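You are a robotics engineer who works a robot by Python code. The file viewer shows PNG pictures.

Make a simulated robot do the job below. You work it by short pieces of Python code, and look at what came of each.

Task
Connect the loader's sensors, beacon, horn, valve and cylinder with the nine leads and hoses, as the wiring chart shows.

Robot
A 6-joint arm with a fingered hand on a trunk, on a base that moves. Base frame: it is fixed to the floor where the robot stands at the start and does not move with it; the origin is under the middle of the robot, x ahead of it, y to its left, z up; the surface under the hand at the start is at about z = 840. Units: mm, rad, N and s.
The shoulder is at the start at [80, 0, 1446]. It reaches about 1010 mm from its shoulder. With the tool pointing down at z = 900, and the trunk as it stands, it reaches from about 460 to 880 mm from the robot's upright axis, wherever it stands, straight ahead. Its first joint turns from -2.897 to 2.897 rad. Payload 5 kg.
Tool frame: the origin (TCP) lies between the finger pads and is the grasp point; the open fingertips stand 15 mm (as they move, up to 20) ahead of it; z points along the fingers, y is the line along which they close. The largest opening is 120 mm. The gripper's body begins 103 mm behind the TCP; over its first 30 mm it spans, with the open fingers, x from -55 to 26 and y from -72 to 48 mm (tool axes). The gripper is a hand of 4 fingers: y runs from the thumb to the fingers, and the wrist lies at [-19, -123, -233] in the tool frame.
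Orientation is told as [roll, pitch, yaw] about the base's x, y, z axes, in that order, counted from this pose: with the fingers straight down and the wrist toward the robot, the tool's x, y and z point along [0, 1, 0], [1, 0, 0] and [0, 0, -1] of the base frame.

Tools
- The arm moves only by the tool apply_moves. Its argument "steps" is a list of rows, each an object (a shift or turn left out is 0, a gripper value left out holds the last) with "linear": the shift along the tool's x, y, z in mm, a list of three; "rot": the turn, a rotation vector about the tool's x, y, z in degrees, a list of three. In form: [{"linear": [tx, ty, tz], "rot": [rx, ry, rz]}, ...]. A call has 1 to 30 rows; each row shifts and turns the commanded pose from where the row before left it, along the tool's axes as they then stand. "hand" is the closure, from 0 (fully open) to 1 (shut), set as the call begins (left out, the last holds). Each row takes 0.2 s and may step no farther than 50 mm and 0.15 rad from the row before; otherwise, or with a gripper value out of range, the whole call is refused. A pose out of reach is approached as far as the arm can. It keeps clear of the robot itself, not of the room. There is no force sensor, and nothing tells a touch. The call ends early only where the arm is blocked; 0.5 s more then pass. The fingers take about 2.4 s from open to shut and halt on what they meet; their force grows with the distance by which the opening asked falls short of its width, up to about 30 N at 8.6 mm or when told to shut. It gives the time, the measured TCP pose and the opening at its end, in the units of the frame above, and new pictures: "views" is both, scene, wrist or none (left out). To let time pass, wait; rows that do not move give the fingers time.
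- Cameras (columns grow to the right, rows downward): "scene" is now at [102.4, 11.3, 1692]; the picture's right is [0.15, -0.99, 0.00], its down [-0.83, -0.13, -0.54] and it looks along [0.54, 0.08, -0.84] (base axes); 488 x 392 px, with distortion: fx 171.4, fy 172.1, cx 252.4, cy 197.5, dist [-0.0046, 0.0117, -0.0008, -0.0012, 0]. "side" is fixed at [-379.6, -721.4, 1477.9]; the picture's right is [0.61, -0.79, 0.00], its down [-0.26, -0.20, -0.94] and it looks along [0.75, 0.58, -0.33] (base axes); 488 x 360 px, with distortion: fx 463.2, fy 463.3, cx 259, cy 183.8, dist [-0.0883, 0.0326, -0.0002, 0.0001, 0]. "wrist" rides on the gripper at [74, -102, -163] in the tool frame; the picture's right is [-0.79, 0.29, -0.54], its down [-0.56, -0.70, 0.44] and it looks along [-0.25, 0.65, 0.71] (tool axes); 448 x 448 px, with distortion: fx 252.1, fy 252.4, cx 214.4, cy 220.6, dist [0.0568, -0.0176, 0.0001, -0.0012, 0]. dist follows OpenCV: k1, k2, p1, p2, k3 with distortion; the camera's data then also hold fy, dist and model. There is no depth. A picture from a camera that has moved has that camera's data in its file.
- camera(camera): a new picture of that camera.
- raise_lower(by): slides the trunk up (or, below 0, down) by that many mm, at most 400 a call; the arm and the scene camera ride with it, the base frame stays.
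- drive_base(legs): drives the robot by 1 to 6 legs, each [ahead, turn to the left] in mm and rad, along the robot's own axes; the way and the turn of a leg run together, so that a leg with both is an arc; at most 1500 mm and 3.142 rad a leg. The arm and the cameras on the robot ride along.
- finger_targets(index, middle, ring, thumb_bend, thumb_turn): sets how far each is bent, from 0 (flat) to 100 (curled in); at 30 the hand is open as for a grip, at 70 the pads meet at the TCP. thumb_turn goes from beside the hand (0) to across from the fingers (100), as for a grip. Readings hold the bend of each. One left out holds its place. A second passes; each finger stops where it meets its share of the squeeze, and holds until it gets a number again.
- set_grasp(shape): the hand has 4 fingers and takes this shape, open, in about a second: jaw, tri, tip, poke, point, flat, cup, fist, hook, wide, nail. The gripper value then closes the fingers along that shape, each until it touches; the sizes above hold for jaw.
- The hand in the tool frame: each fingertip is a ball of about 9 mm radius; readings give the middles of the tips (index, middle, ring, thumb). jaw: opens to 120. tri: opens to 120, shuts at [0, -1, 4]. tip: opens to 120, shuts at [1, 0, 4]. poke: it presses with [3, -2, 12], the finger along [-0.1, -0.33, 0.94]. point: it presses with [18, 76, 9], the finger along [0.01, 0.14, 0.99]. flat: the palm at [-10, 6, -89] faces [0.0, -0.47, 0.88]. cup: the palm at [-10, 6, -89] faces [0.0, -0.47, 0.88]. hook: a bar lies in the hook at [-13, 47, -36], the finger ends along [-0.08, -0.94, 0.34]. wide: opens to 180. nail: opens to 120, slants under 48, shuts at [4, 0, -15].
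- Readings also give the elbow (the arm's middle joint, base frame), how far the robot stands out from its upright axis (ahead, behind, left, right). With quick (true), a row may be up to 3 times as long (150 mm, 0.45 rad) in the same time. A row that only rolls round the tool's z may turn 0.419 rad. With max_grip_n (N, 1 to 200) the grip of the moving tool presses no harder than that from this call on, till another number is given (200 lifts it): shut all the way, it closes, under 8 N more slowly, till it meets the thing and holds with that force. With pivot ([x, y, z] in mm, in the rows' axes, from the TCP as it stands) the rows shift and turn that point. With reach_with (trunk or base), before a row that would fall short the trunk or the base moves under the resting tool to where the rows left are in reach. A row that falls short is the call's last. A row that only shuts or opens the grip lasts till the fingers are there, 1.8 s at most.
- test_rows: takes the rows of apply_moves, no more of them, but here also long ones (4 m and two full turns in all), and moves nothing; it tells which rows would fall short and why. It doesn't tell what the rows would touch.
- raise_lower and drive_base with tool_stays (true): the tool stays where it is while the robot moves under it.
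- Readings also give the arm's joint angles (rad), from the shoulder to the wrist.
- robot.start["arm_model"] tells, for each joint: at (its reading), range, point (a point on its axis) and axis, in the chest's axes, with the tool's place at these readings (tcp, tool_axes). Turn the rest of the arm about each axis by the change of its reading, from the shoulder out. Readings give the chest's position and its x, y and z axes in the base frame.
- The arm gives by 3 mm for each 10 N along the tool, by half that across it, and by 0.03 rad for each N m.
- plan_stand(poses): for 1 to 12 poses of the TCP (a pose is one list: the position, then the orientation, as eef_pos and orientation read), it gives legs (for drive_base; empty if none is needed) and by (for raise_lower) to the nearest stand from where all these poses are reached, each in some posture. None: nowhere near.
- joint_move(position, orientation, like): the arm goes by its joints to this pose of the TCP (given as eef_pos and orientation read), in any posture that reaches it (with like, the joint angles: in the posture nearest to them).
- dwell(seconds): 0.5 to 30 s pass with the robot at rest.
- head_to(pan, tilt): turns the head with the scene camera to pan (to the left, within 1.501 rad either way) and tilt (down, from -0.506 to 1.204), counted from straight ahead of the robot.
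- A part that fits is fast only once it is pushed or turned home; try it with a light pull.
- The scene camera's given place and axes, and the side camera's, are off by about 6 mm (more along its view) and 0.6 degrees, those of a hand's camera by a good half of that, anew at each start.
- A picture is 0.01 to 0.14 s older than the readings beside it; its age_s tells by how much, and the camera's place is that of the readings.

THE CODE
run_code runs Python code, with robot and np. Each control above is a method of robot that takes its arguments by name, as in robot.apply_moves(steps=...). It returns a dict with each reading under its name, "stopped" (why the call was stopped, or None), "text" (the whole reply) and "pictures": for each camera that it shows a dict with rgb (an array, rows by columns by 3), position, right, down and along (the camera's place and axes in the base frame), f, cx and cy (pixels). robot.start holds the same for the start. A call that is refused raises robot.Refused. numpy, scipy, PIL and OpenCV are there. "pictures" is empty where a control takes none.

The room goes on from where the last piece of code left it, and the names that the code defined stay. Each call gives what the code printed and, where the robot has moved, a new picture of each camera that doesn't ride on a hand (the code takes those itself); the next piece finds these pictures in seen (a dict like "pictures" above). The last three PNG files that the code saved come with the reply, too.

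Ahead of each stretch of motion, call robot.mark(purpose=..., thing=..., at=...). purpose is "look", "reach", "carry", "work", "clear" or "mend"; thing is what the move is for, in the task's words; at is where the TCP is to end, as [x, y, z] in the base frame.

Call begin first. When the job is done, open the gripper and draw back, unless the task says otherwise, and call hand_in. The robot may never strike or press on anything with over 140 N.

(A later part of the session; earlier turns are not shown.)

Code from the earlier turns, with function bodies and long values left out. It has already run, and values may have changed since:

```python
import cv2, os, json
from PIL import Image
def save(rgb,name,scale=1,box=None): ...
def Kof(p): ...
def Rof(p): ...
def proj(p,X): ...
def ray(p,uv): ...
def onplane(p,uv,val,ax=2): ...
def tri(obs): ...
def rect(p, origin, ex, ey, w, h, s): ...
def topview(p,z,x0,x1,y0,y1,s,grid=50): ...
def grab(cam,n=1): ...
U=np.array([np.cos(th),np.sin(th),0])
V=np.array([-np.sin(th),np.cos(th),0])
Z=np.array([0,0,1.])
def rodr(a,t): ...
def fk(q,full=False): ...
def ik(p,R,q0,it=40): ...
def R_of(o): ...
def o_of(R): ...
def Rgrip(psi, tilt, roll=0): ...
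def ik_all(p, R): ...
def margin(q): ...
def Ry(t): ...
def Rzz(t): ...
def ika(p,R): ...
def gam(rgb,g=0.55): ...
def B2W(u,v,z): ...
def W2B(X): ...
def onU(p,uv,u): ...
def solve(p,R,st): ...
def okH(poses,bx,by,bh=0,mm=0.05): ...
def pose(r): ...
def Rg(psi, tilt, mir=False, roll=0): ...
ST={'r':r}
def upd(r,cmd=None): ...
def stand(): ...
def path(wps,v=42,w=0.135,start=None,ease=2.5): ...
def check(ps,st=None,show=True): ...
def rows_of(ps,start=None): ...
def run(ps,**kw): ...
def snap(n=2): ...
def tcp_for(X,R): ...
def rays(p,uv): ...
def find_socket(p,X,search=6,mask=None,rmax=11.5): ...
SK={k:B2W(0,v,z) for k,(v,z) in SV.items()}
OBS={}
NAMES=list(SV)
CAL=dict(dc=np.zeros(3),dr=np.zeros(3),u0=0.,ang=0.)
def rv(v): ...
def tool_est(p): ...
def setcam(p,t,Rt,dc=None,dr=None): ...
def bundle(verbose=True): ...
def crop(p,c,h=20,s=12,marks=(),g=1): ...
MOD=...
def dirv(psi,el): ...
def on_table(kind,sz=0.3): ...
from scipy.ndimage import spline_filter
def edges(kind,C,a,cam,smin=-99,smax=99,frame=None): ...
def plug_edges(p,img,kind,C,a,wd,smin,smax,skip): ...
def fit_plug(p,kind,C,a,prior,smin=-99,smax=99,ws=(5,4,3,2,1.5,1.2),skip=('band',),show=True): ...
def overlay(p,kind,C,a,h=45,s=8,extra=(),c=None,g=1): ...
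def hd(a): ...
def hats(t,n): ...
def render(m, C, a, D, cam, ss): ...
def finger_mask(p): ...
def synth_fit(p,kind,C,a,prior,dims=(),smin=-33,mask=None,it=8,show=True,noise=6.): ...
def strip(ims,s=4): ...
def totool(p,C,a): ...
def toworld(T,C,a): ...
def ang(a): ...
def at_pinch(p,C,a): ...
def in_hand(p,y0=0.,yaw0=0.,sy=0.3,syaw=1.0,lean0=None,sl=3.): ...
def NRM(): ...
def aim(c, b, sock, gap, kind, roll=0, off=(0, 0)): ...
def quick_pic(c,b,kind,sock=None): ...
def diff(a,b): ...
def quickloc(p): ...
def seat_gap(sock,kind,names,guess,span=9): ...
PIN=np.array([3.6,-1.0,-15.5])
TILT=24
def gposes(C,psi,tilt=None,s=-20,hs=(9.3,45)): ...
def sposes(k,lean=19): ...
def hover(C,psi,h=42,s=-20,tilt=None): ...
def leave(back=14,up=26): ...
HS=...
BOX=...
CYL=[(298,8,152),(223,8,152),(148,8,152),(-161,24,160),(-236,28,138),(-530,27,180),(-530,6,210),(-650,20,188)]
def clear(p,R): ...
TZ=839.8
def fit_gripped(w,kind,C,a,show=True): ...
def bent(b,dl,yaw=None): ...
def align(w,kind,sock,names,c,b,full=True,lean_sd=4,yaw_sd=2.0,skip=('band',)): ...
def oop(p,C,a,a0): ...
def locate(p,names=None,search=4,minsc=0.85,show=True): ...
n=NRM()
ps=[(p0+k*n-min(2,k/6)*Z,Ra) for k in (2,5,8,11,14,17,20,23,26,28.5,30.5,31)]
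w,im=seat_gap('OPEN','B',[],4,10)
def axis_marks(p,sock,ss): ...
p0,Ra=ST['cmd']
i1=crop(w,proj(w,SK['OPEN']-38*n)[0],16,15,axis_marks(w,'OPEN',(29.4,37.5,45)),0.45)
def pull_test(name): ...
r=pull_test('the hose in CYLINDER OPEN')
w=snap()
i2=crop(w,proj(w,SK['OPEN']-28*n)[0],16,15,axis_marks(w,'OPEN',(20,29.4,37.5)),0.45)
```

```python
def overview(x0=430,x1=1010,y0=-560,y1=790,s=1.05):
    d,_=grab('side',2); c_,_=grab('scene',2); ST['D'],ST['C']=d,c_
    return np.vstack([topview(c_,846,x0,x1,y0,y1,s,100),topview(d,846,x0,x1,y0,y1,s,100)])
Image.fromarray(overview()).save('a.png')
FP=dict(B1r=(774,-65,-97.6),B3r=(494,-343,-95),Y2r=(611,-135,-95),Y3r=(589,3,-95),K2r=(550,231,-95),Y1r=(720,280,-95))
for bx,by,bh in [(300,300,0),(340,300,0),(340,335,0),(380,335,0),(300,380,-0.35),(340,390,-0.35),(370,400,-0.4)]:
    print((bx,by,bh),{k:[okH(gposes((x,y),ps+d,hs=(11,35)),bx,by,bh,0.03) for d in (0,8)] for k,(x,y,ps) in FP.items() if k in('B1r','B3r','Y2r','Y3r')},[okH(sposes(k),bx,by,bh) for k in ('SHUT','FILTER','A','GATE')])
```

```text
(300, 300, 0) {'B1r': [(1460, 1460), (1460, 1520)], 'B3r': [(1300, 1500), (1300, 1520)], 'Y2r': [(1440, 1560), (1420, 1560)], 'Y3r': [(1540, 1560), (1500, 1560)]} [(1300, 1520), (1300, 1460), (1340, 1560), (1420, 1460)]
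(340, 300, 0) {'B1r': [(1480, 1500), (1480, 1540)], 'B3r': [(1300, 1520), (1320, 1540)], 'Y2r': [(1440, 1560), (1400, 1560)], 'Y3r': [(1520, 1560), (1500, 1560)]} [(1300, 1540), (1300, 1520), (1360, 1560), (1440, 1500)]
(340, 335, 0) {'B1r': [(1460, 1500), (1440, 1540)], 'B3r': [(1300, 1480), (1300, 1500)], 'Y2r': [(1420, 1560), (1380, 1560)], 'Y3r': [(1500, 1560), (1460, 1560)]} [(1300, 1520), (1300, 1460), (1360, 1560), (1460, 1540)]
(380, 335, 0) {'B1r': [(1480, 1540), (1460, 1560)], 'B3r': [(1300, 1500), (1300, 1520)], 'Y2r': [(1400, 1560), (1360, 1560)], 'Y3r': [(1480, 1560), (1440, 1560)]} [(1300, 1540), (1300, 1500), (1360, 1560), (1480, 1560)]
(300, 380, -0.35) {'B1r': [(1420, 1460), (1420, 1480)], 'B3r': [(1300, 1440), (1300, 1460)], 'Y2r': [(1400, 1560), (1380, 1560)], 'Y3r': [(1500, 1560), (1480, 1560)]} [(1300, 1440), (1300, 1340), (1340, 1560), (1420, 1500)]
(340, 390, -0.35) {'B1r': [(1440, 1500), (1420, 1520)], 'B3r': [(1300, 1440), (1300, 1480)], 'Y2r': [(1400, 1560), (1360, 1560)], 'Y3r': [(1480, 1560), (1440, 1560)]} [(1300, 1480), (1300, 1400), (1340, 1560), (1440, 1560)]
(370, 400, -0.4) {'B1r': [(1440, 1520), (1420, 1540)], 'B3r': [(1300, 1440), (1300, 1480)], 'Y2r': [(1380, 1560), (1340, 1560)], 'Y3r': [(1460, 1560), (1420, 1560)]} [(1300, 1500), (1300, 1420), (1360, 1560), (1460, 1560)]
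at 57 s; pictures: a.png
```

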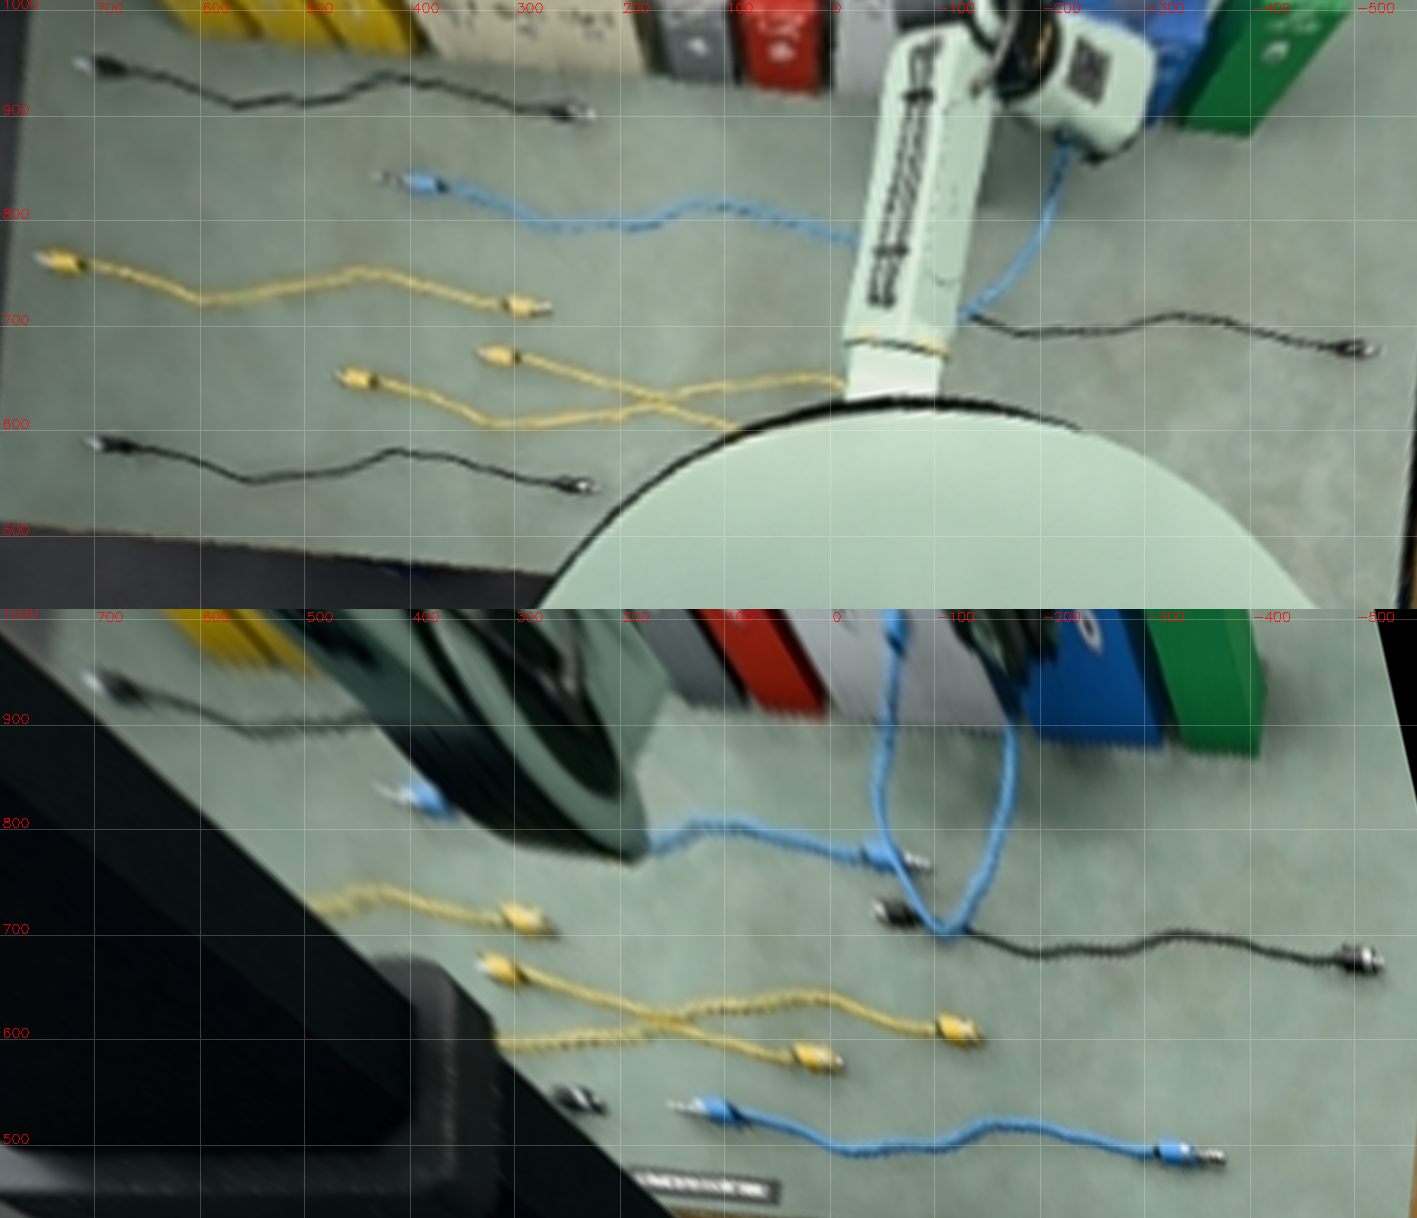

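```python
ST['cmd']=pose(ST['r'])
mid=(np.array([775,-70,935.]),Rg(-35,22))
ps=[ST['cmd']]*2+path([leave(12,28),(np.array([815,-160,945.]),Rg(-20,21)),mid]); check(ps)
robot.mark(purpose='clear',thing='blue hose in CYLINDER OPEN',at=mid[0].tolist())
r=run(ps,hand=0.79,max_grip_n=5)
w,im=seat_gap('OPEN','B',['SHUT','FILTER','P','A'],3,8); Image.fromarray(np.hstack([im,cv2.resize(w['rgb'],(648,648))])).save('a.png')
def simlegs(legs,s=None):
    x,y,h=s or stand()[:3]; out=[]
    for d,t in legs:
        for k in range(40):
            x+=d/40*np.cos(h+t/80); y+=d/40*np.sin(h+t/80); h+=t/40; out.append((x,y,h))
    return np.array(out)
LEGS=[(545,700),(590,700),(425,-450),(475,-455)]
def legclear(tr,front=310):
    m=1e9
    for x,y,h in tr:
        for L in LEGS:
            q=rodr(Z,-h)[:2,:2]@(np.array(L)-[x,y]); m=min(m,np.hypot(max(q[0]-front,-296-q[0],0),max(abs(q[1])-338,0)))
    return m
legs=[[-130,-1.5],[-275,0],[60,1.5],[135,0]]
tr=simlegs(legs); print(tr[39::40],legclear(tr),legclear(tr,400))
print([round(solve(*mid,(x,y,h,1475))[1],2) for x,y,h in tr[::10]])
```

```text
rows 10 margin -0.09 table 50.6 boxes 7.0 elbow x 173 z 1048 q3 1.52
t 59.8 pos [ 784.4 -104.2  944.3] err [  9.4 -34.2   9.3] rot err deg [-0.2  0.   5.7] open 26.2 H 1446.1 tips [4.4, 21.5, -15.0] [3.4, -22.8, -16.0]
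 loc ['SHUT', 'FILTER', 'P', 'A'] [ 0.5  1.1  0.9  0.2 -1.8 -1.2] res px 0.23
 face-socket [-0.9 -0.4  0. ] [-4.7  0.4] pinch (array([17.2, 98.5, 79.2]), np.float64(-123.90878864565511)) chest -0.0001
[[174.9  80.4  -1.5]
 [155.8 354.7  -1.5]
 [195.6 317.5  -0. ]
 [330.6 317.3  -0. ]] 35.09442415529462 0.0
[np.float64(-0.04), np.float64(-0.03), np.float64(0.01), np.float64(0.08), np.float64(0.16), np.float64(0.24), np.float64(0.33), np.float64(0.43), np.float64(0.53), np.float64(0.47), np.float64(0.44), np.float64(0.45), np.float64(0.48), np.float64(0.46), np.float64(0.46), np.float64(0.46)]
at 60 s; pictures: scene, side, a.png
```

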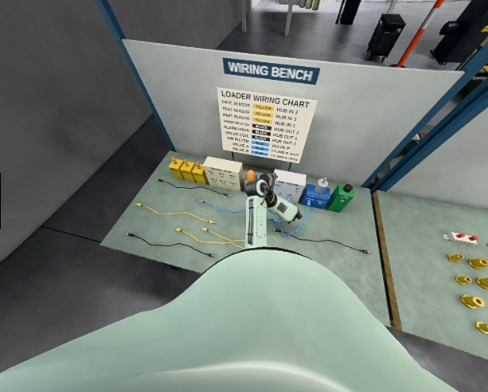

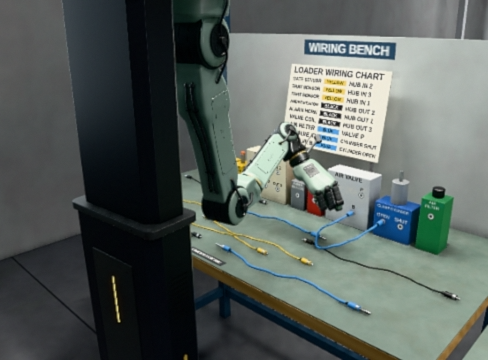

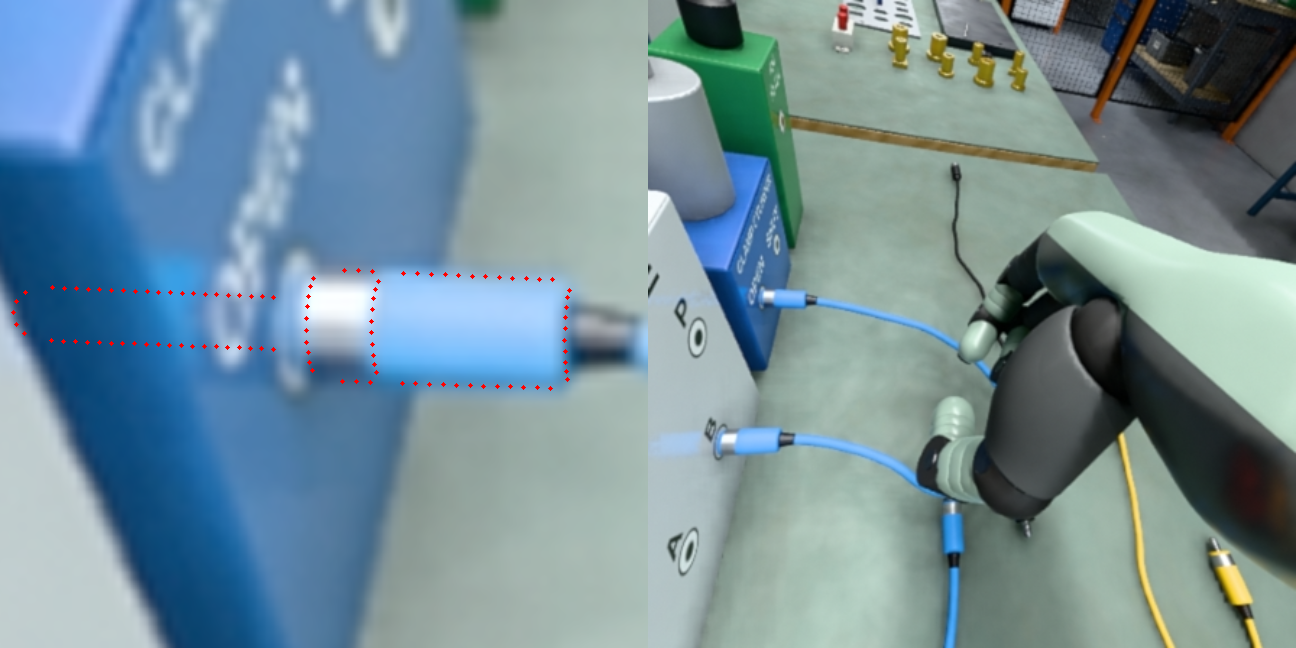

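```python
ST['cmd']=pose(ST['r']); print(ST['r']['text'])
def go(ps,mt=-2,mb=3,**kw):
    o=check(ps)
    if o[:,0].min()<0.015 or o[:,1].min()<mt or o[:,2].min()<mb:
        print(o[:,:3].round(2).T); raise Exception('path not run')
    return run(ps,**kw)
bundle(False)
def gap_in(w,sock,kind,guess=1,span=6,show=True):
    n=NRM(); w['mask']=finger_mask(w)
    img=[spline_filter(w['rgb'][...,c].astype(float),3) for c in range(3)]; best=[]
    for g in np.arange(max(-2,guess-span),guess+span,0.5):
        E,nn,wt_,tag,e=plug_edges(w,img,kind,SK[sock]-g*n,n,0.8,-99,0,('band','pin','body','tip')); best.append((wt_.sum(),g))
    g=max(best)[1]
    C,a=fit_plug(w,kind,SK[sock]-g*n,n,lambda C,a:np.r_[(W2B(C)-W2B(SK[sock]))[2]/0.2,(a-n)/0.01,((C-SK[sock])@n+g)/2],smax=0,ws=(1.5,1.2,1.2),show=False)
    if show: print(' ',sock,'face-socket',W2B(C)-W2B(SK[sock]))
    return C,a
for k in ('B','OPEN'): gap_in(w,k,'B')
print({k:W2B(SK[k]) for k in NAMES})
def side_on(w,sock,L=50,H=30,s=9):
    n=NRM(); d=SK[sock]-w['position']; e=np.cross(n,d); e/=np.linalg.norm(e); im=rect(w,SK[sock]+8*n-H/2*e,-n,e,L,H,s).copy(); cv2.line(im,(8*s,0),(8*s,20),(255,0,0),1); cv2.line(im,(8*s,H*s-20),(8*s,H*s),(255,0,0),1); return im
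Image.fromarray(np.hstack([side_on(w,'B'),side_on(w,'OPEN')])).save('a.png')
```

```text
t: 59.8
eef_pos: [784.4, -104.2, 944.3]
orientation: [0.385, -0.003, -2.082]
opening: 26.2
shape: nail
bend: [72.0, 93.0, 95.0, 48.0, 100.0]
fingertips: [[4.4, 21.5, -15.0], [-11.1, -3.5, -56.5], [-33.3, -8.7, -66.3], [3.4, -22.8, -16.0]]
joint angles: [-0.14, 0.133, 0.0, 1.866, -0.819, -2.005, 1.993]
elbow: [431.6, 12.8, 1048.3]
out of reach, approached as far as the arm can: row 8 (row 8: joint 5 at its end (1 is at the shoulder); short by 6.0 mm and 0.017 rad)
joints allow a turn about the tool's z of: [0.0, -3.665]
trunk travel left (down, up): [-725.0, 115.0]
robot x, y, heading: [260.3, -1.3, 0.004]
stands out: [603.0, 296.0, 338.0, 338.0]
chest position: [261.2, -0.3, 1446.1]
chest axes: [[1.0, -0.0014, -0.0001], [0.0014, 1.0, 0.0], [0.0001, 0.0, 1.0]]
head pan, tilt: [0.152, 0.995]
dc [-1.7 -1.6 -2.2] +- [0.6 0.5 0.9] dr mrad [-4.8  0.5 -4.6] +- [1.6 0.8 2.4] u0 -3.4+-1.0 ang 0.29 deg rms px 0.04
bad {}
  B face-socket [-0.6  0.4  0. ]
  OPEN face-socket [-1.  -0.4  0. ]
{'GATE': array([ -1.9, 297.7,  54.7]), 'TRAY': array([ -2.3, 222.8,  54.7]), 'PART': array([ -2.7, 147.8,  54.7]), 'OUT1': array([-3.1, 53. , 54.7]), 'OUT2': array([-3.5, -6.9, 54.7]), 'OUT3': array([ -3.8, -66.8,  54.7]), 'IN1': array([ -3.1,  52.9, 119.6]), 'IN2': array([ -3.5,  -7. , 119.6]), 'IN3': array([ -3.8, -66.9, 119.6]), 'BEACON': array([  -4.3, -161.8,   54.8]), 'HORN': array([  -4.6, -236.6,   54.8]), 'COIL': array([  -5. , -314.5,  119.6]), 'A': array([  -5.2, -340.9,   54.4]), 'B': array([  -5.4, -393. ,   54.4]), 'P': array([  -5.6, -418.7,  119.5]), 'OPEN': array([  -6. , -501.1,   54.7]), 'SHUT': array([  -6.3, -561. ,   54.9]), 'FILTER': array([  -6.8, -650. ,  115.3])}
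at 60 s; pictures: a.png
```

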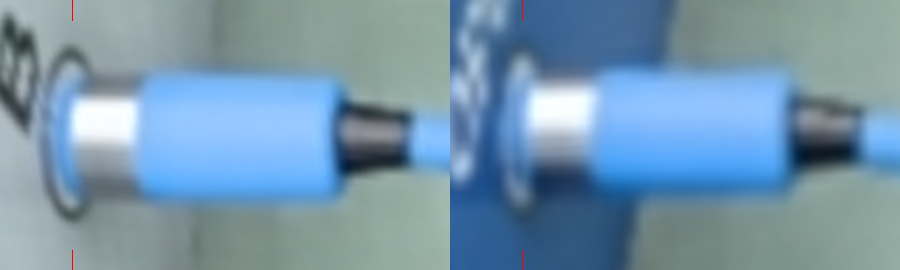

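```python
legs=[[-60,0],[-100,-1.5],[-295,0],[60,1.5],[170,0]]
tr=simlegs(legs); print(tr[39::40],legclear(tr),legclear(tr[:120],400))
print([round(float(solve(*pose(ST['r']),(x,y,h,1474))[1]),2) for x,y,h in tr[::10]])
ms=[solve(*pose(ST['r']),(x,y,h,1474))[1] for x,y,h in tr]
if min(ms)>0.015:
    robot.mark(purpose='reach',thing='second blue hose, right plug',at=[776,-44,850])
    r=upd(robot.raise_lower(by=28,tool_stays=True)); print(r['eef_pos'],r['chest position'])
    r=upd(robot.drive_base(legs=legs[:4],tool_stays=True)); print(r['text'])
```

```text
[[201.2  -0.2  -0. ]
 [134.8  61.8  -1.5]
 [114.3 356.1  -1.5]
 [154.2 318.9  -0. ]
 [324.2 318.7  -0. ]] 43.65381894789988 0.0
[0.06, 0.07, 0.08, 0.09, 0.1, 0.11, 0.14, 0.21, 0.29, 0.37, 0.47, 0.6, 0.51, 0.63, 0.59, 0.58, 0.6, 0.57, 0.55, 0.55]
[784.5, -101.9, 944.8] [260.0, -1.1, 1473.8]
t: 93.3
eef_pos: [770.4, -123.3, 944.6]
orientation: [0.378, 0.001, -2.108]
opening: 25.7
shape: nail
bend: [72.0, 93.0, 95.0, 48.0, 100.0]
fingertips: [[4.4, 21.5, -15.0], [-11.1, -3.5, -56.5], [-33.3, -8.7, -66.3], [3.4, -22.8, -16.0]]
joint angles: [0.433, 0.506, 0.0, 1.23, -0.663, -1.419, 1.721]
elbow: [447.2, 201.2, 1136.0]
trunk travel left (down, up): [-753.0, 87.0]
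robot x, y, heading: [164.1, 324.4, -0.079]
stands out: [712.0, 296.0, 338.0, 460.0]
chest position: [164.1, 321.9, 1474.0]
chest axes: [[0.997, -0.0773, 0.0001], [0.0773, 0.997, 0.0002], [-0.0001, -0.0002, 1.0]]
head pan, tilt: [0.152, 0.995]
at 93 s; pictures: scene, side
```

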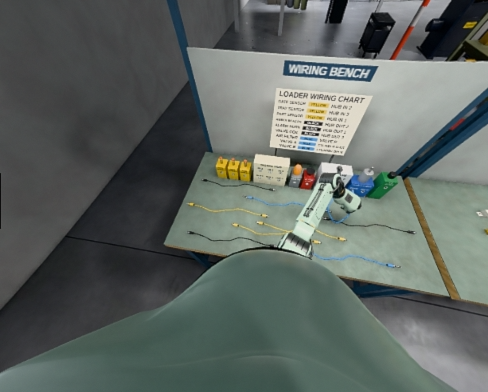

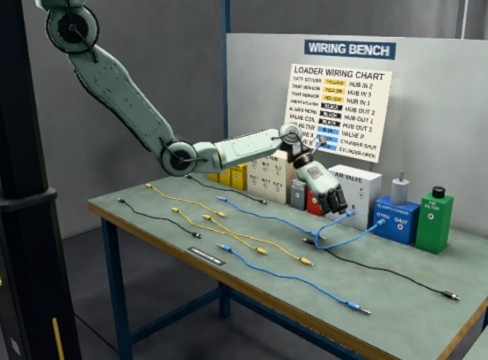

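```python
LEGS=[(545,715),(590,715),(425,-450),(475,-455)]
legs=[[170,0.12]]; tr=simlegs(legs); print(tr[-1],legclear(tr))
for d in (0,5,8): print(d,okH(gposes((774.3,-65.3),-97.6+d,hs=(11,35)),*tr[-1],0.03))
r=upd(robot.drive_base(legs=legs,tool_stays=True)); print(r['t'],r['eef_pos'],stand())
for d in (0,3,6,9):
    print(d,[round(float(solve(*g,stand())[1]),2) for g in gposes((774.3,-65.3),-97.6+d,hs=(11,25,45))],round(float(solve(*hover((774.3,-65.3),-97.6+d,36),stand())[1]),2),clear(*hover((774.3,-65.3),-97.6+d,36)))
```

```text
[334.  318.9   0. ] 46.783460843165244
0 (1480, 1500)
5 (1460, 1520)
8 (1460, 1540)
97.5 [772.9, -124.1, 945.3] (337.1, 317.8, np.float64(0.04120964265073942), 1473.7)
0 [0.13, 0.09, 0.03] 0.06 (np.float64(35.555958014154385), np.float64(-1.1484205050591498))
3 [0.14, 0.1, 0.04] 0.07 (np.float64(35.555958014154385), np.float64(6.3166833039802555))
6 [0.15, 0.11, 0.06] 0.08 (np.float64(35.555958014154385), np.float64(13.854889231727647))
9 [0.16, 0.13, 0.07] 0.09 (np.float64(35.555958014154385), np.float64(21.42409017792869))
at 98 s; pictures: scene, side
```

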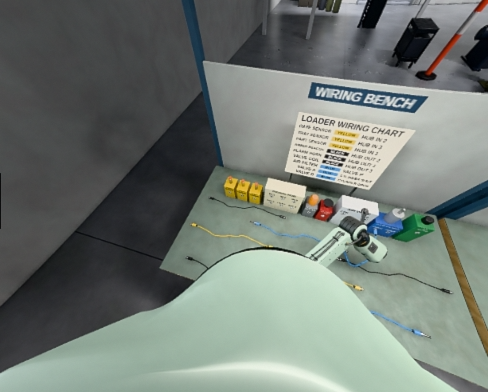

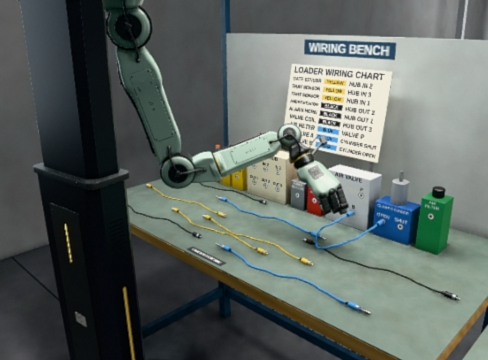

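```python
HS=np.vstack([HS,[-19,-123,-233,50]])
def clear(p,R,detail=False):
    c=W2B(p+HS[:,:3]@R.T); c[:,0]+=3.0-CAL['ang']*c[:,1]; d=c[:,2]+840-TZ-HS[:,3]; db=np.full(len(c),1e3)
    for v0,v1,h in BOX:
        e=np.c_[np.maximum(np.maximum(-c[:,0],c[:,0]-70),0),np.maximum(np.maximum(v0-c[:,1],c[:,1]-v1),0),np.maximum(c[:,2]-h,0)]
        db=np.minimum(db,np.linalg.norm(e,axis=1)-HS[:,3])
    for v,rad,h in CYL:
        db=np.minimum(db,np.hypot(np.maximum(np.hypot(c[:,0]-35,c[:,1]-v)-rad,0),np.maximum(c[:,2]-h,0))-HS[:,3])
    db=np.minimum(db,120-c[:,0]-HS[:,3])
    if detail: return [(int(i),round(float(db[i]),1),c[i].round().tolist()) for i in np.argsort(db)[:3]]
    return d.min(),db.min()
for d in (0,5):
    print(clear(*hover((774.3,-65.3),-97.6+d,36),True)); print(clear(*gposes((774.3,-65.3),-97.6+d,hs=(11,))[0],True))
```

```text
[(14, -1.1, [-36.0, -259.0, 183.0]), (21, 21.8, [7.0, -238.0, 235.0]), (15, 24.1, [-14.0, -348.0, 213.0])]
[(21, 3.1, [-12.0, -236.0, 200.0]), (17, 12.3, [-21.0, -346.0, 192.0]), (16, 15.2, [-27.0, -346.0, 185.0])]
[(14, 11.3, [-45.0, -250.0, 183.0]), (15, 24.8, [-16.0, -337.0, 213.0]), (18, 28.4, [-26.0, -329.0, 199.0])]
[(17, 13.8, [-23.0, -335.0, 192.0]), (21, 15.9, [-24.0, -225.0, 200.0]), (16, 16.8, [-29.0, -336.0, 185.0])]
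at 98 s; pictures: none, as the robot has not moved
```

```python
hv=hover((774.3,-65.3),-90.5,34)
ps=path([(np.array([780,-70,925.]),Rg(-62,23)),hv])
robot.mark(purpose='reach',thing='second blue hose, right plug',at=[776,-44,850])
r=go(ps)
def find_on_table(kind,C,psi,names=(),ws=(6,4,3,2,1.5,1.2),skip=('band',)):
    w=snap(); locate(w,list(names),search=4,minsc=0.8,show=False) if names else None; quickloc(w); w['mask']=finger_mask(w); ST['cmd']=w['T']
    z=TZ+MOD[kind]['r']-0.2
    C,a=fit_plug(w,kind,np.r_[C[:2],z],dirv(np.radians(psi),0),lambda C,a:np.r_[(C[2]-z)/0.1,a[2]/0.003],ws=ws,skip=skip); print(' plug',C,hd(a))
    Image.fromarray(np.hstack([overlay(w,kind,C,a,40,7),cv2.resize(w['rgb'],(560,560))])).save('a.png')
    return w,C,a
w,C,a=find_on_table('B',(774.3,-65.3),-97.6)
```

```text
rows 10 margin 0.08 table 33.6 boxes 17.3 elbow x 157 z 1078 q3 1.02
t 100.0 pos [790.8 -47.8 867.9] err [-0.5  1.4  0.4] rot err deg [-0.1  0.1  0. ] open 25.7 H 1473.7 tips [4.4, 21.5, -15.0] [3.4, -22.8, -16.0]
 loc [] [0. 0. 0. 0. 0. 0.] res px 0.00
  bias b0 0.20(10) b1 -0.10(10) body+1 0.30(2) body-1 0.00(12) pin+1 -0.70(3) pin-1 0.00(15) rear 0.40(7) tip -1.20(5) rms 0.39
 plug [774.4 -64.2 846.3] [-98.4   0. ]
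at 100 s; pictures: scene, side, a.png
```

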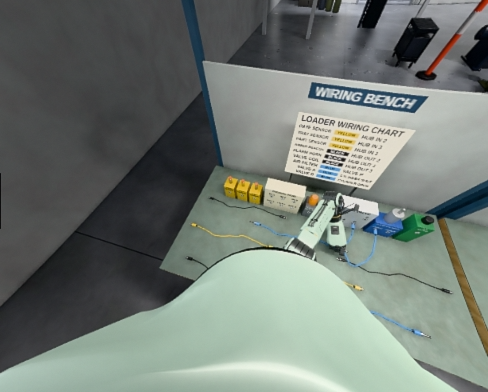

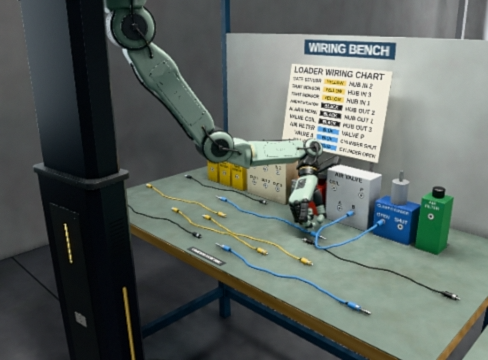

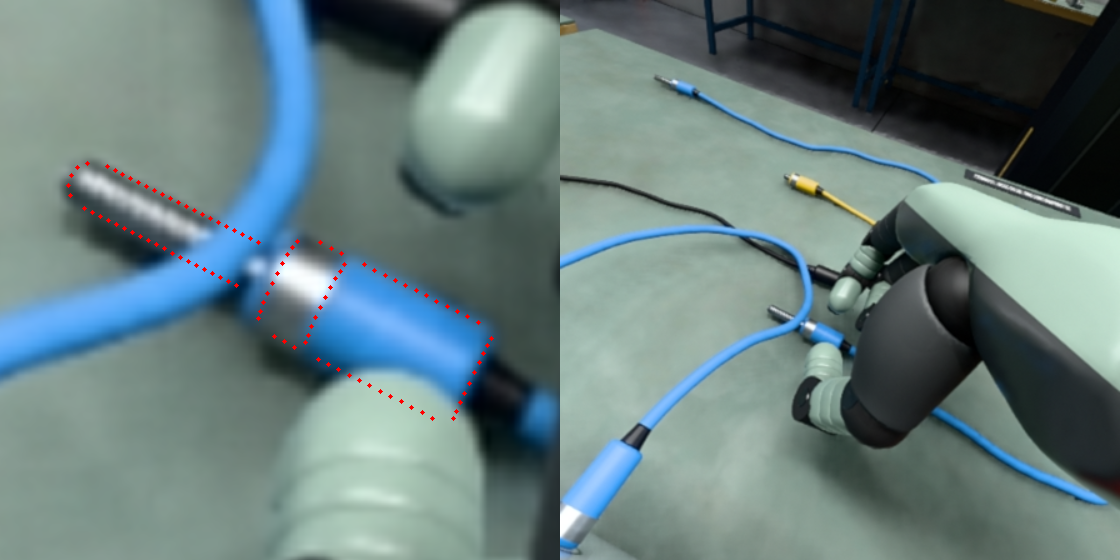

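```python
Image.fromarray(rect(w,np.array([465,120,840])+100*V+30*U,-V,-U,200,60,5)).save('b.png')
def pick(kind,C,a,name,psi=None,tilt=None,roll=0,s=-21,h=10.9,mt=-2,force=5):
    Rn=Rg(hd(a)[0] if psi is None else psi,TILT if tilt is None else tilt,False,roll); G=np.r_[C[:2],TZ+h]+s*a
    ps=path([(tcp_for(G+[0,0,15],Rn),Rn),(tcp_for(G,Rn),Rn)],v=16)
    robot.mark(purpose='reach',thing=name,at=ps[-1][0].tolist())
    go(ps,mt=mt); run([ST['cmd']],hand=1.0,max_grip_n=force)
    w=snap(); quickloc(w); c,b=fit_gripped(w,kind,C,a); ST['cmd']=w['T']
    Image.fromarray(overlay(w,kind,*toworld(w['T'],c,b),42,7,c=(200,258))).save('a.png')
    return w,c,b
w,c,b=pick('B',C,a,'second blue hose, right plug',psi=-91.5,roll=1)
```

```text
rows 5 margin 0.09 table 1.3 boxes 15.8 elbow x 262 z 1124 q3 0.98
t 101.2 pos [778.7 -46.9 835.6] err [ 2.  -0.4  0.5] rot err deg [ 0.2  0.1 -0. ] open 25.7 H 1473.7 tips [4.4, 21.5, -15.0] [3.4, -22.8, -16.0]
t 102.8 pos [778.5 -46.7 835.3] err [ 1.8 -0.2  0.2] rot err deg [ 0.2  0.1 -0. ] open 7.9 H 1473.8 tips [5.3, 12.1, -14.6] [3.0, -16.4, -16.7]
 loc [] [0. 0. 0. 0. 0. 0.] res px 0.00
  bias b0 0.00(10) b1 -0.10(8) body+1 -0.50(1) body-1 -0.45(12) pin+1 -0.15(12) rear 0.20(5) tip 0.00(1) rms 0.57
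 gripped [775.2 -64.6 846.7] [-100.5   -0.2] tool [21.6  1.7 -3.7] [24.  9.] (array([-1.6,  0.6,  3.5]), np.float64(-21.15575036894286))
at 103 s; pictures: scene, side, b.png, a.png
```

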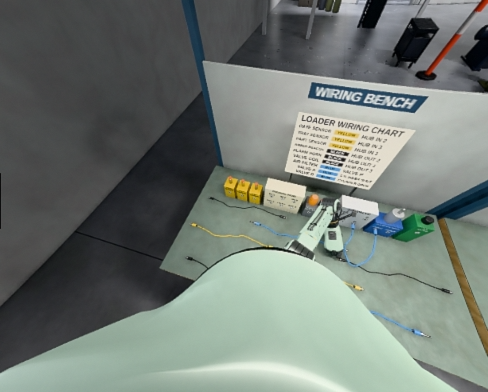

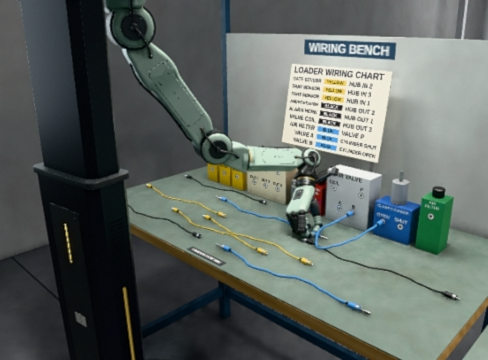

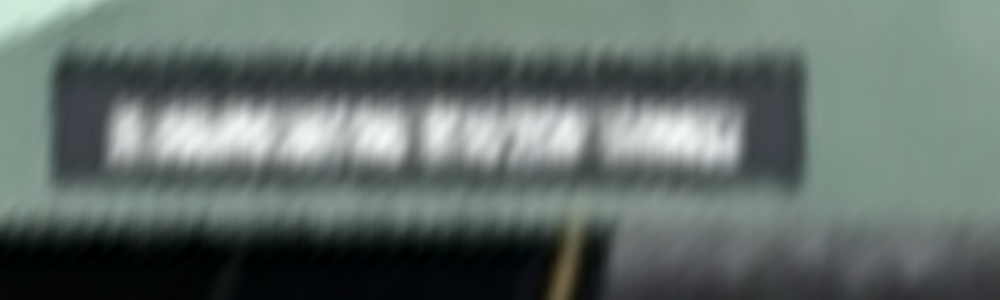

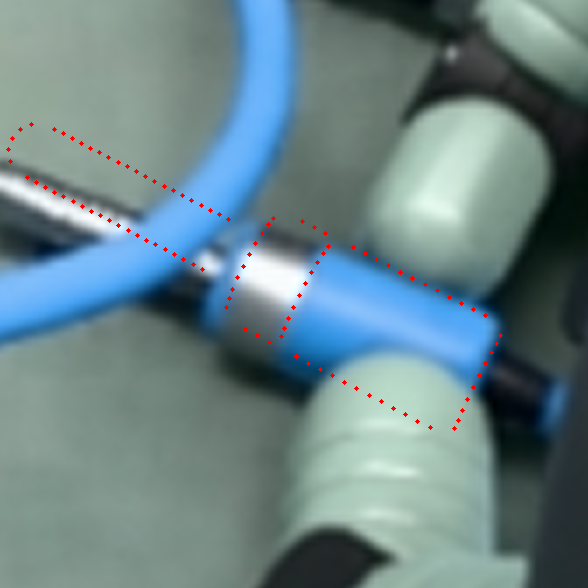

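```python
def score(p,kind,C,a,skip=('band',),smax=99):
    img=[spline_filter(p['rgb'][...,c].astype(float),3) for c in range(3)]
    E,nn,wt_,tag,e=plug_edges(p,img,kind,C,a,1.0,-99,smax,skip); return (wt_*np.exp(-0.5*(e/0.5)**2)).sum()
def fit_multi(p,kind,C,a,prior,dh=(-6,-3,0,3,6),ds=(0,),dl=(0,),skip=('band',),ws=(3,2,1.5,1.2),pivot=-20,smax=99):
    d=C-p['position']; d/=np.linalg.norm(d); e=np.cross(d,a); e/=np.linalg.norm(e); best=None
    for h in dh:
      for s in ds:
        for l in dl:
          a1=rodr(d,np.radians(h))@a; C1=C+pivot*a-pivot*a1+s*a1+l*e
          C1,a1=fit_plug(p,kind,C1,a1,prior,ws=ws,skip=skip,show=False,smax=smax); sc=score(p,kind,C1,a1,skip,smax)-0.5*np.sum(np.minimum(np.square(prior(C1,a1)),20))
          if best is None or sc>best[0]: best=(sc,C1,a1)
    return fit_plug(p,kind,best[1],best[2],prior,ws=(1.2,),skip=skip,smax=smax)
def fit_gripped(w,kind,C,a,show=True):
    w['mask']=finger_mask(w); z=TZ+MOD[kind]['r']-0.2
    C,a=fit_multi(w,kind,C,a,lambda C,a:np.r_[(C[2]-z)/0.7,a[2]/0.02,(at_pinch(w,C,a)[0][1]-0.3)/0.5]); c,b=totool(w,C,a)
    print(' gripped',C,hd(a),'tool',c,ang(b),at_pinch(w,C,a)); return c,b
c,b=fit_gripped(w,'B',C,a)
p0,Ra=ST['cmd']; b1=bent(b,-4,0); c1=c+21*(b1-b)
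tg=aim(c1,b1,'SHUT',22,'B')
lift=[(p0+np.array(d),Ra) for d in ([0,3,6],[0,14,11],[1,30,15],[0,44,26])]
ps=lift+path([(np.array([775,-5,915.]),Rg(-72,24)),(np.array([785,-100,950.]),Rg(-45,23)),(np.array([812,-235,930.]),Rg(-15,21)),tg],v=36,start=lift[-1],ease=1.5)
robot.mark(purpose='carry',thing='second blue hose to CYLINDER SHUT',at=tg[0].tolist())
r=go(ps,hand=1.0,max_grip_n=9)
w=snap(); save(w['rgb'],'w.png',1.6)
```

```text
bias b0 0.05(10) b1 0.00(10) body+1 0.10(2) body-1 0.00(12) pin+1 -1.10(4) pin-1 0.00(15) rear 0.30(6) tip 0.40(5) rms 0.34
 gripped [778.2 -65.2 847.3] [-92.8   0.4] tool [22.3 -1.3 -4. ] [23.4  1.3] (array([-1.4,  0.4,  3.2]), np.float64(-21.344080117967767))
rows 17 margin -0.00 table 6.9 boxes 17.8 elbow x 178 z 1083 q3 1.00
[[  0.1   0.1   0.1   0.   -0.    0.    0.    0.1   0.2   0.3   0.5   0.6   0.7   0.8   0.9   1.1   1.1]
 [  6.9  11.9  15.9  26.9  43.9  66.2  82.8  96.8 108.6 115.4 115.6 112.7 107.7 100.2  84.5  61.   48.6]
 [ 17.8  22.1  22.5  30.   46.2  67.   85.3  89.4  88.9  88.6  88.2  85.5  81.1  76.3  71.2  66.9  62.6]]
Traceback (most recent call last):
  File "code61", line 24, in <module>
    r=go(ps,hand=1.0,max_grip_n=9)
  File "code55", line 6, in go
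    print(o[:,:3].round(2).T); raise Exception('path not run')
                               ^^^^^^^^^^^^^^^^^^^^^^^^^^^^^^^
Exception: path not run
at 103 s; pictures: none, as the robot has not moved
```

```python
G0=p0+Ra@PIN
def at(G,psi,tilt=24,roll=0): R=Rg(psi,tilt,False,roll); return tcp_for(G,R),R
lift=[at(G0+np.array(d),ps_,24,1) for d,ps_ in (([0,3,6],-91),([0,13,11],-87),([1,27,15],-81),([1,38,24],-74))]
ps=lift+path([at([778,-5,925.],-58),at([785,-100,962.],-38,23),at([812,-235,945.],-14,21),tg],v=36,start=lift[-1],ease=1.5)
r=go(ps,hand=1.0,max_grip_n=9)
w=snap(); save(w['rgb'],'w.png',1.6)
```

```text
rows 16 margin 0.13 table 6.8 boxes 18.7 elbow x 162 z 1076 q3 1.01
t 106.6 pos [ 821.7 -276.3  882.6] err [ 0.5 -3.2  0.4] rot err deg [-0.  -0.3 -0.3] open 5.8 H 1473.7 tips [4.7, 11.0, -14.6] [3.2, -16.4, -15.9]
at 107 s; pictures: scene, side, w.png
```

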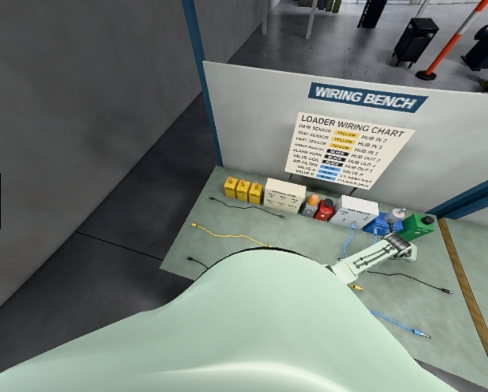

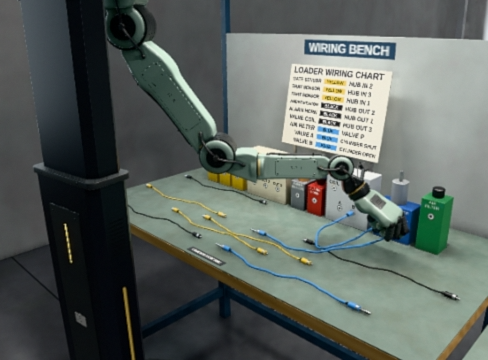

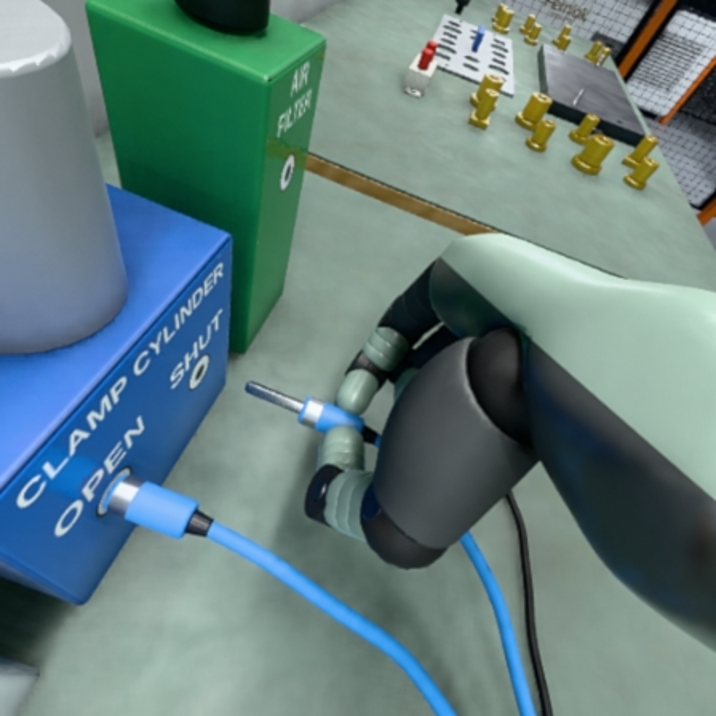

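```python
def align(w,kind,sock,names,c,b,full=False,lean_sd=4,yaw_sd=2.5,skip=('band',),minsc=0.58):
    locate(w,names,search=4,minsc=minsc)
    if full: bundle(False)
    else: quickloc(w)
    w['mask']=finger_mask(w); l0,y0=ang(b)
    C,a=fit_multi(w,kind,*toworld(w['T'],c,b),in_hand(w,0.4,y0,sy=0.4,syaw=yaw_sd,lean0=l0,sl=lean_sd),skip=skip,ds=(0,)); c,b=totool(w,C,a)
    Lp=MOD[kind]['Lp']; d=W2B(C+Lp*a)-W2B(SK[sock])
    print(' plug',hd(a),'tool',c,ang(b),at_pinch(w,C,a),'tip-socket',d)
    ST['cmd']=w['T']
    Image.fromarray(overlay(w,kind,C,a,62,7,[tuple(proj(w,SK[sock])[0])],c=(176,252),g=0.8)[230:660]).save('a.png')
    return c,b
c,b=align(w,'B','SHUT',['SHUT','FILTER'],c1,b1)
gap_in(w,'OPEN','B'); print(clear(*aim(c,b,'SHUT',-33,'B'),True))
```

```text
31 {'SHUT': (0.89, [-1.2, -1.0]), 'FILTER': (0.87, [-1.0, -0.3])}
 loc ['SHUT', 'FILTER'] [-1.2  0.6  0.4 -0.6  0.7  1.3] res px 0.09
  bias b0 0.00(10) b1 0.05(10) body+1 0.00(2) body-1 -0.05(12) pin+1 0.10(20) pin-1 0.10(20) rear -0.40(5) tip -0.10(5) rms 0.22
 plug [-5.9  0.2] tool [23.  -2.2 -4.3] [19.5  0.2] (array([-1.3,  0.4,  3.7]), np.float64(-21.61251617689476)) tip-socket [-21.8  -2.8  -0.1]
  OPEN face-socket [-1.   0.1  0.5]
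[(0, 9.8, [-19.0, -580.0, 59.0]), (4, 10.6, [-20.0, -545.0, 59.0]), (1, 12.4, [-22.0, -597.0, 70.0])]
at 107 s; pictures: a.png
```

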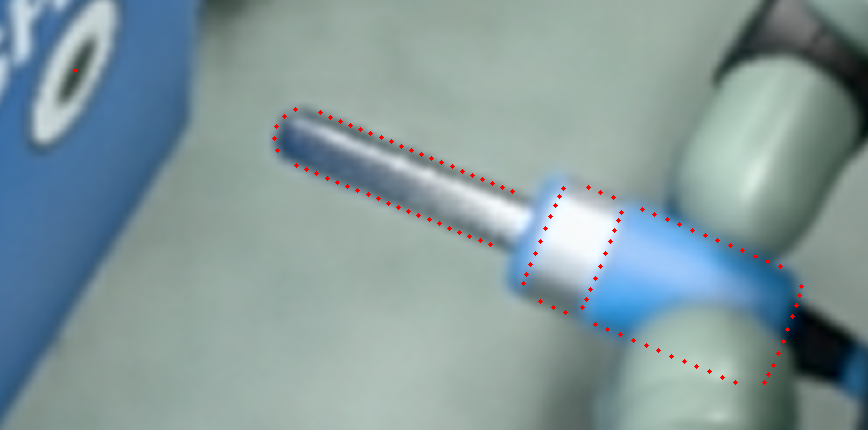

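```python
def inhand_shift(kind,c,b,sock):
    # how far the plug has slid back in the pinch, and its gap by the pose
    w=snap(); quickloc(w); w['mask']=finger_mask(w); img=[spline_filter(w['rgb'][...,k].astype(float),3) for k in range(3)]
    C,a=toworld(w['T'],c,b); sc=[]
    for g in np.arange(-2,13,0.25):
        E,nn,wt_,tag,e=plug_edges(w,img,kind,C-g*a,a,0.8,-99,0,('band','pin','body','tip')); sc.append(((wt_*np.exp(-0.5*(e/0.4)**2)).sum(),g))
    s,g=max(sc); d=W2B(C-g*a)-W2B(SK[sock]); print(' slid %.1f (support %.0f) face-socket'%(g,s),d,'chest',ST['r']['chest axes'][0][2])
    return w,g,s,-d[0],overlay(w,kind,C-g*a,a,36,7,g=0.7)
def enter(kind,sock,c,b,depth,name):
    ps=path([aim(c,b,sock,8,kind),aim(c,b,sock,-depth,kind)],v=8)
    robot.mark(purpose='work',thing=name,at=aim(c,b,sock,-MOD[kind]['Lp'],kind)[0].tolist())
    go(ps); return inhand_shift(kind,c,b,sock)
def press(dist,force,down=2):
    p0,Ra=ST['cmd']; n=NRM(); ks=list(np.arange(2,dist-1,3.2))+[dist-0.5,dist]
    return go([(p0+k*n-min(down,k/5)*Z,Ra) for k in ks],hand=1.0,max_grip_n=force,mb=0)
w,g,s,gap,i1=enter('B','SHUT',c,b,7,'second blue hose into CYLINDER SHUT'); ims=[i1]
if g<2 and s>8:
    press(gap+9.5,26); w,g,s,gap,i2=inhand_shift('B',c,b,'SHUT'); ims.append(i2)
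Image.fromarray(np.hstack(ims)).save('a.png')
```

```text
rows 6 margin 0.96 table 49.3 boxes 35.8 elbow x 201 z 1133 q3 1.00
t 108.2 pos [ 850.2 -275.8  883.1] err [ 0.6  0.5 -0.1] rot err deg [-0.3  0.3  0. ] open 5.8 H 1473.7 tips [4.7, 11.0, -14.6] [3.2, -16.4, -15.9]
 loc [] [0. 0. 0. 0. 0. 0.] res px 0.00
 slid 0.0 (support 12) face-socket [-22.6   1.1  -0.7] chest -0.0001
rows 12 margin 0.81 table 47.5 boxes 3.7 elbow x 219 z 1146 q3 0.85
t 110.8 pos [ 874.5 -278.9  882.3] err [-7.1  0.4  1.1] rot err deg [-0.1 -0.  -0.1] open 5.7 H 1473.8 tips [5.0, 10.9, -15.4] [2.1, -13.4, -17.4]
 loc [] [0. 0. 0. 0. 0. 0.] res px 0.00
 slid 1.8 (support 11) face-socket [-0.4 -0.1 -1. ] chest 0.0016
at 111 s; pictures: scene, side, a.png
```

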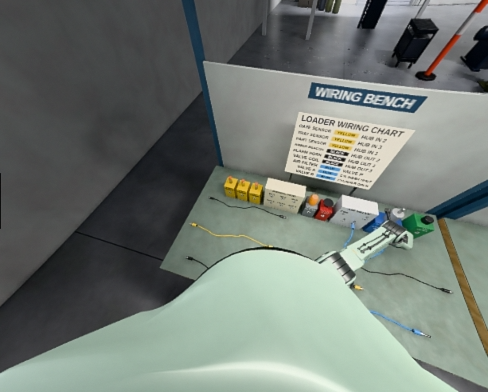

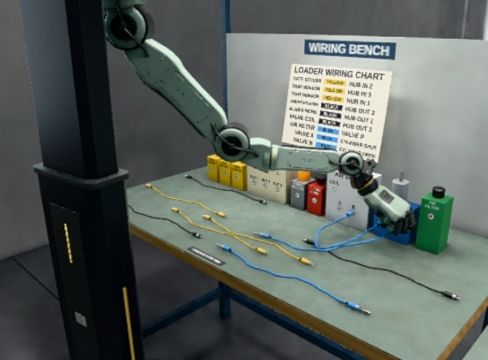

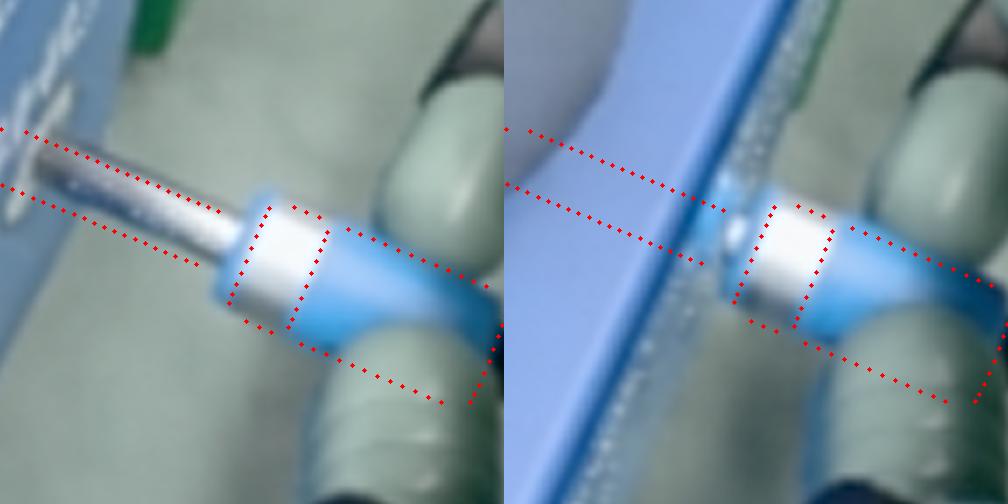

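```python
p0,Ra=ST['cmd']; pw=w
r=run([(p0+k*n,Ra) for k in (1.5,3,3.5)])
w,g,s,gap,i3=inhand_shift('B',c,b,'SHUT')
Image.fromarray(np.hstack([crop(p_,proj(p_,SK['SHUT'])[0],18,15,[],0.8) for p_ in (pw,w)])).save('a.png')
```

```text
t 111.5 pos [ 875.4 -279.1  881.2] err [-9.7  0.6  0. ] rot err deg [ 0.1  0.  -0.1] open 5.8 H 1474.0 tips [5.0, 10.9, -15.4] [0.9, -13.5, -16.7]
 loc [] [0. 0. 0. 0. 0. 0.] res px 0.00
 slid 2.0 (support 14) face-socket [ 0.7 -0.7 -1.8] chest 0.0023
at 112 s; pictures: scene, side, a.png
```

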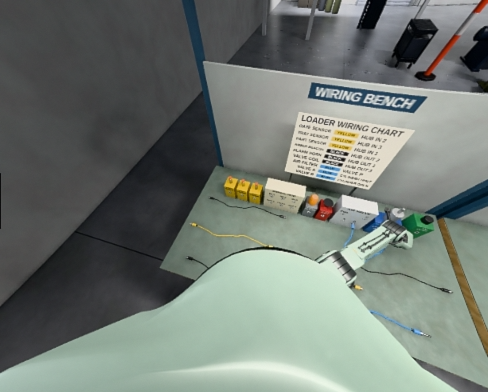

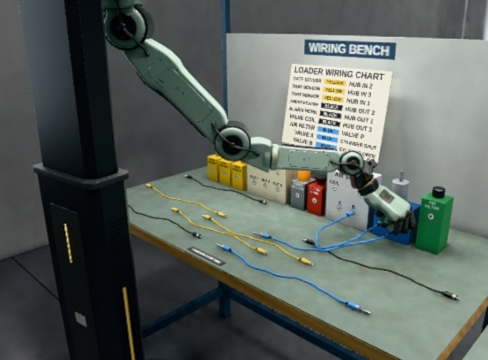

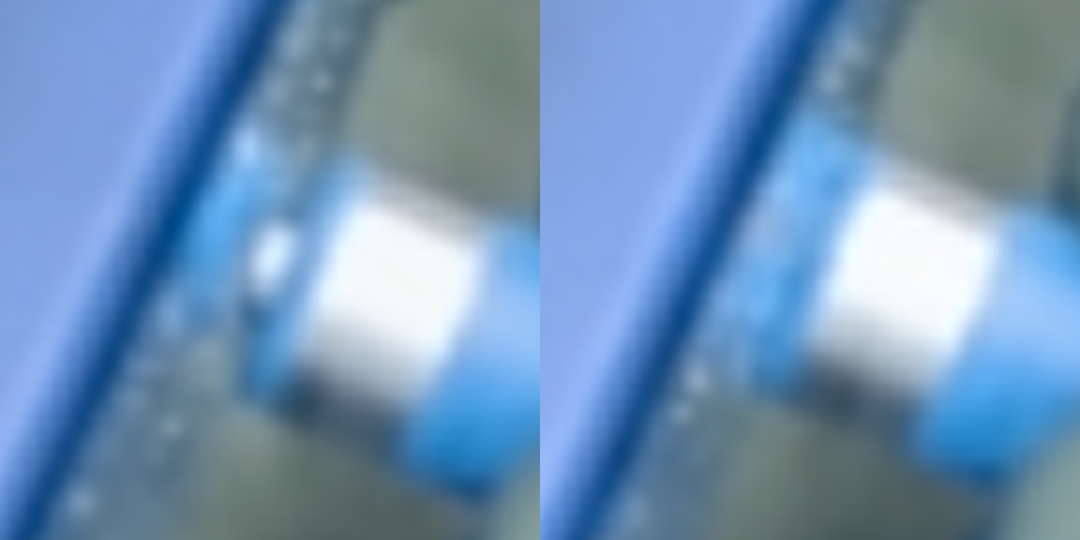

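```python
r=pull_test('the hose in CYLINDER SHUT')
w=snap(); quickloc(w); gap_in(w,'SHUT','B'); gap_in(w,'OPEN','B')
Image.fromarray(np.hstack([side_on(w,'OPEN'),side_on(w,'SHUT')])).save('b.png')
d,_=grab('side',3); Image.fromarray(topview(d,846,480,940,-400,480,1.6,50)).save('a.png')
```

```text
t 113.0 pos [ 872.1 -277.4  883. ] err [2.1 0.8 1.8] rot err deg [-0.2  0.1  0.3] open 5.4 H 1473.3 tips [4.6, 11.6, -13.5] [2.3, -15.8, -16.2]
 chest -0.0004
 loc [] [0. 0. 0. 0. 0. 0.] res px 0.00
  SHUT face-socket [-0.1  0.5  0. ]
  OPEN face-socket [-0.3 -0.1  0.1]
at 113 s; pictures: scene, side, b.png, a.png
```

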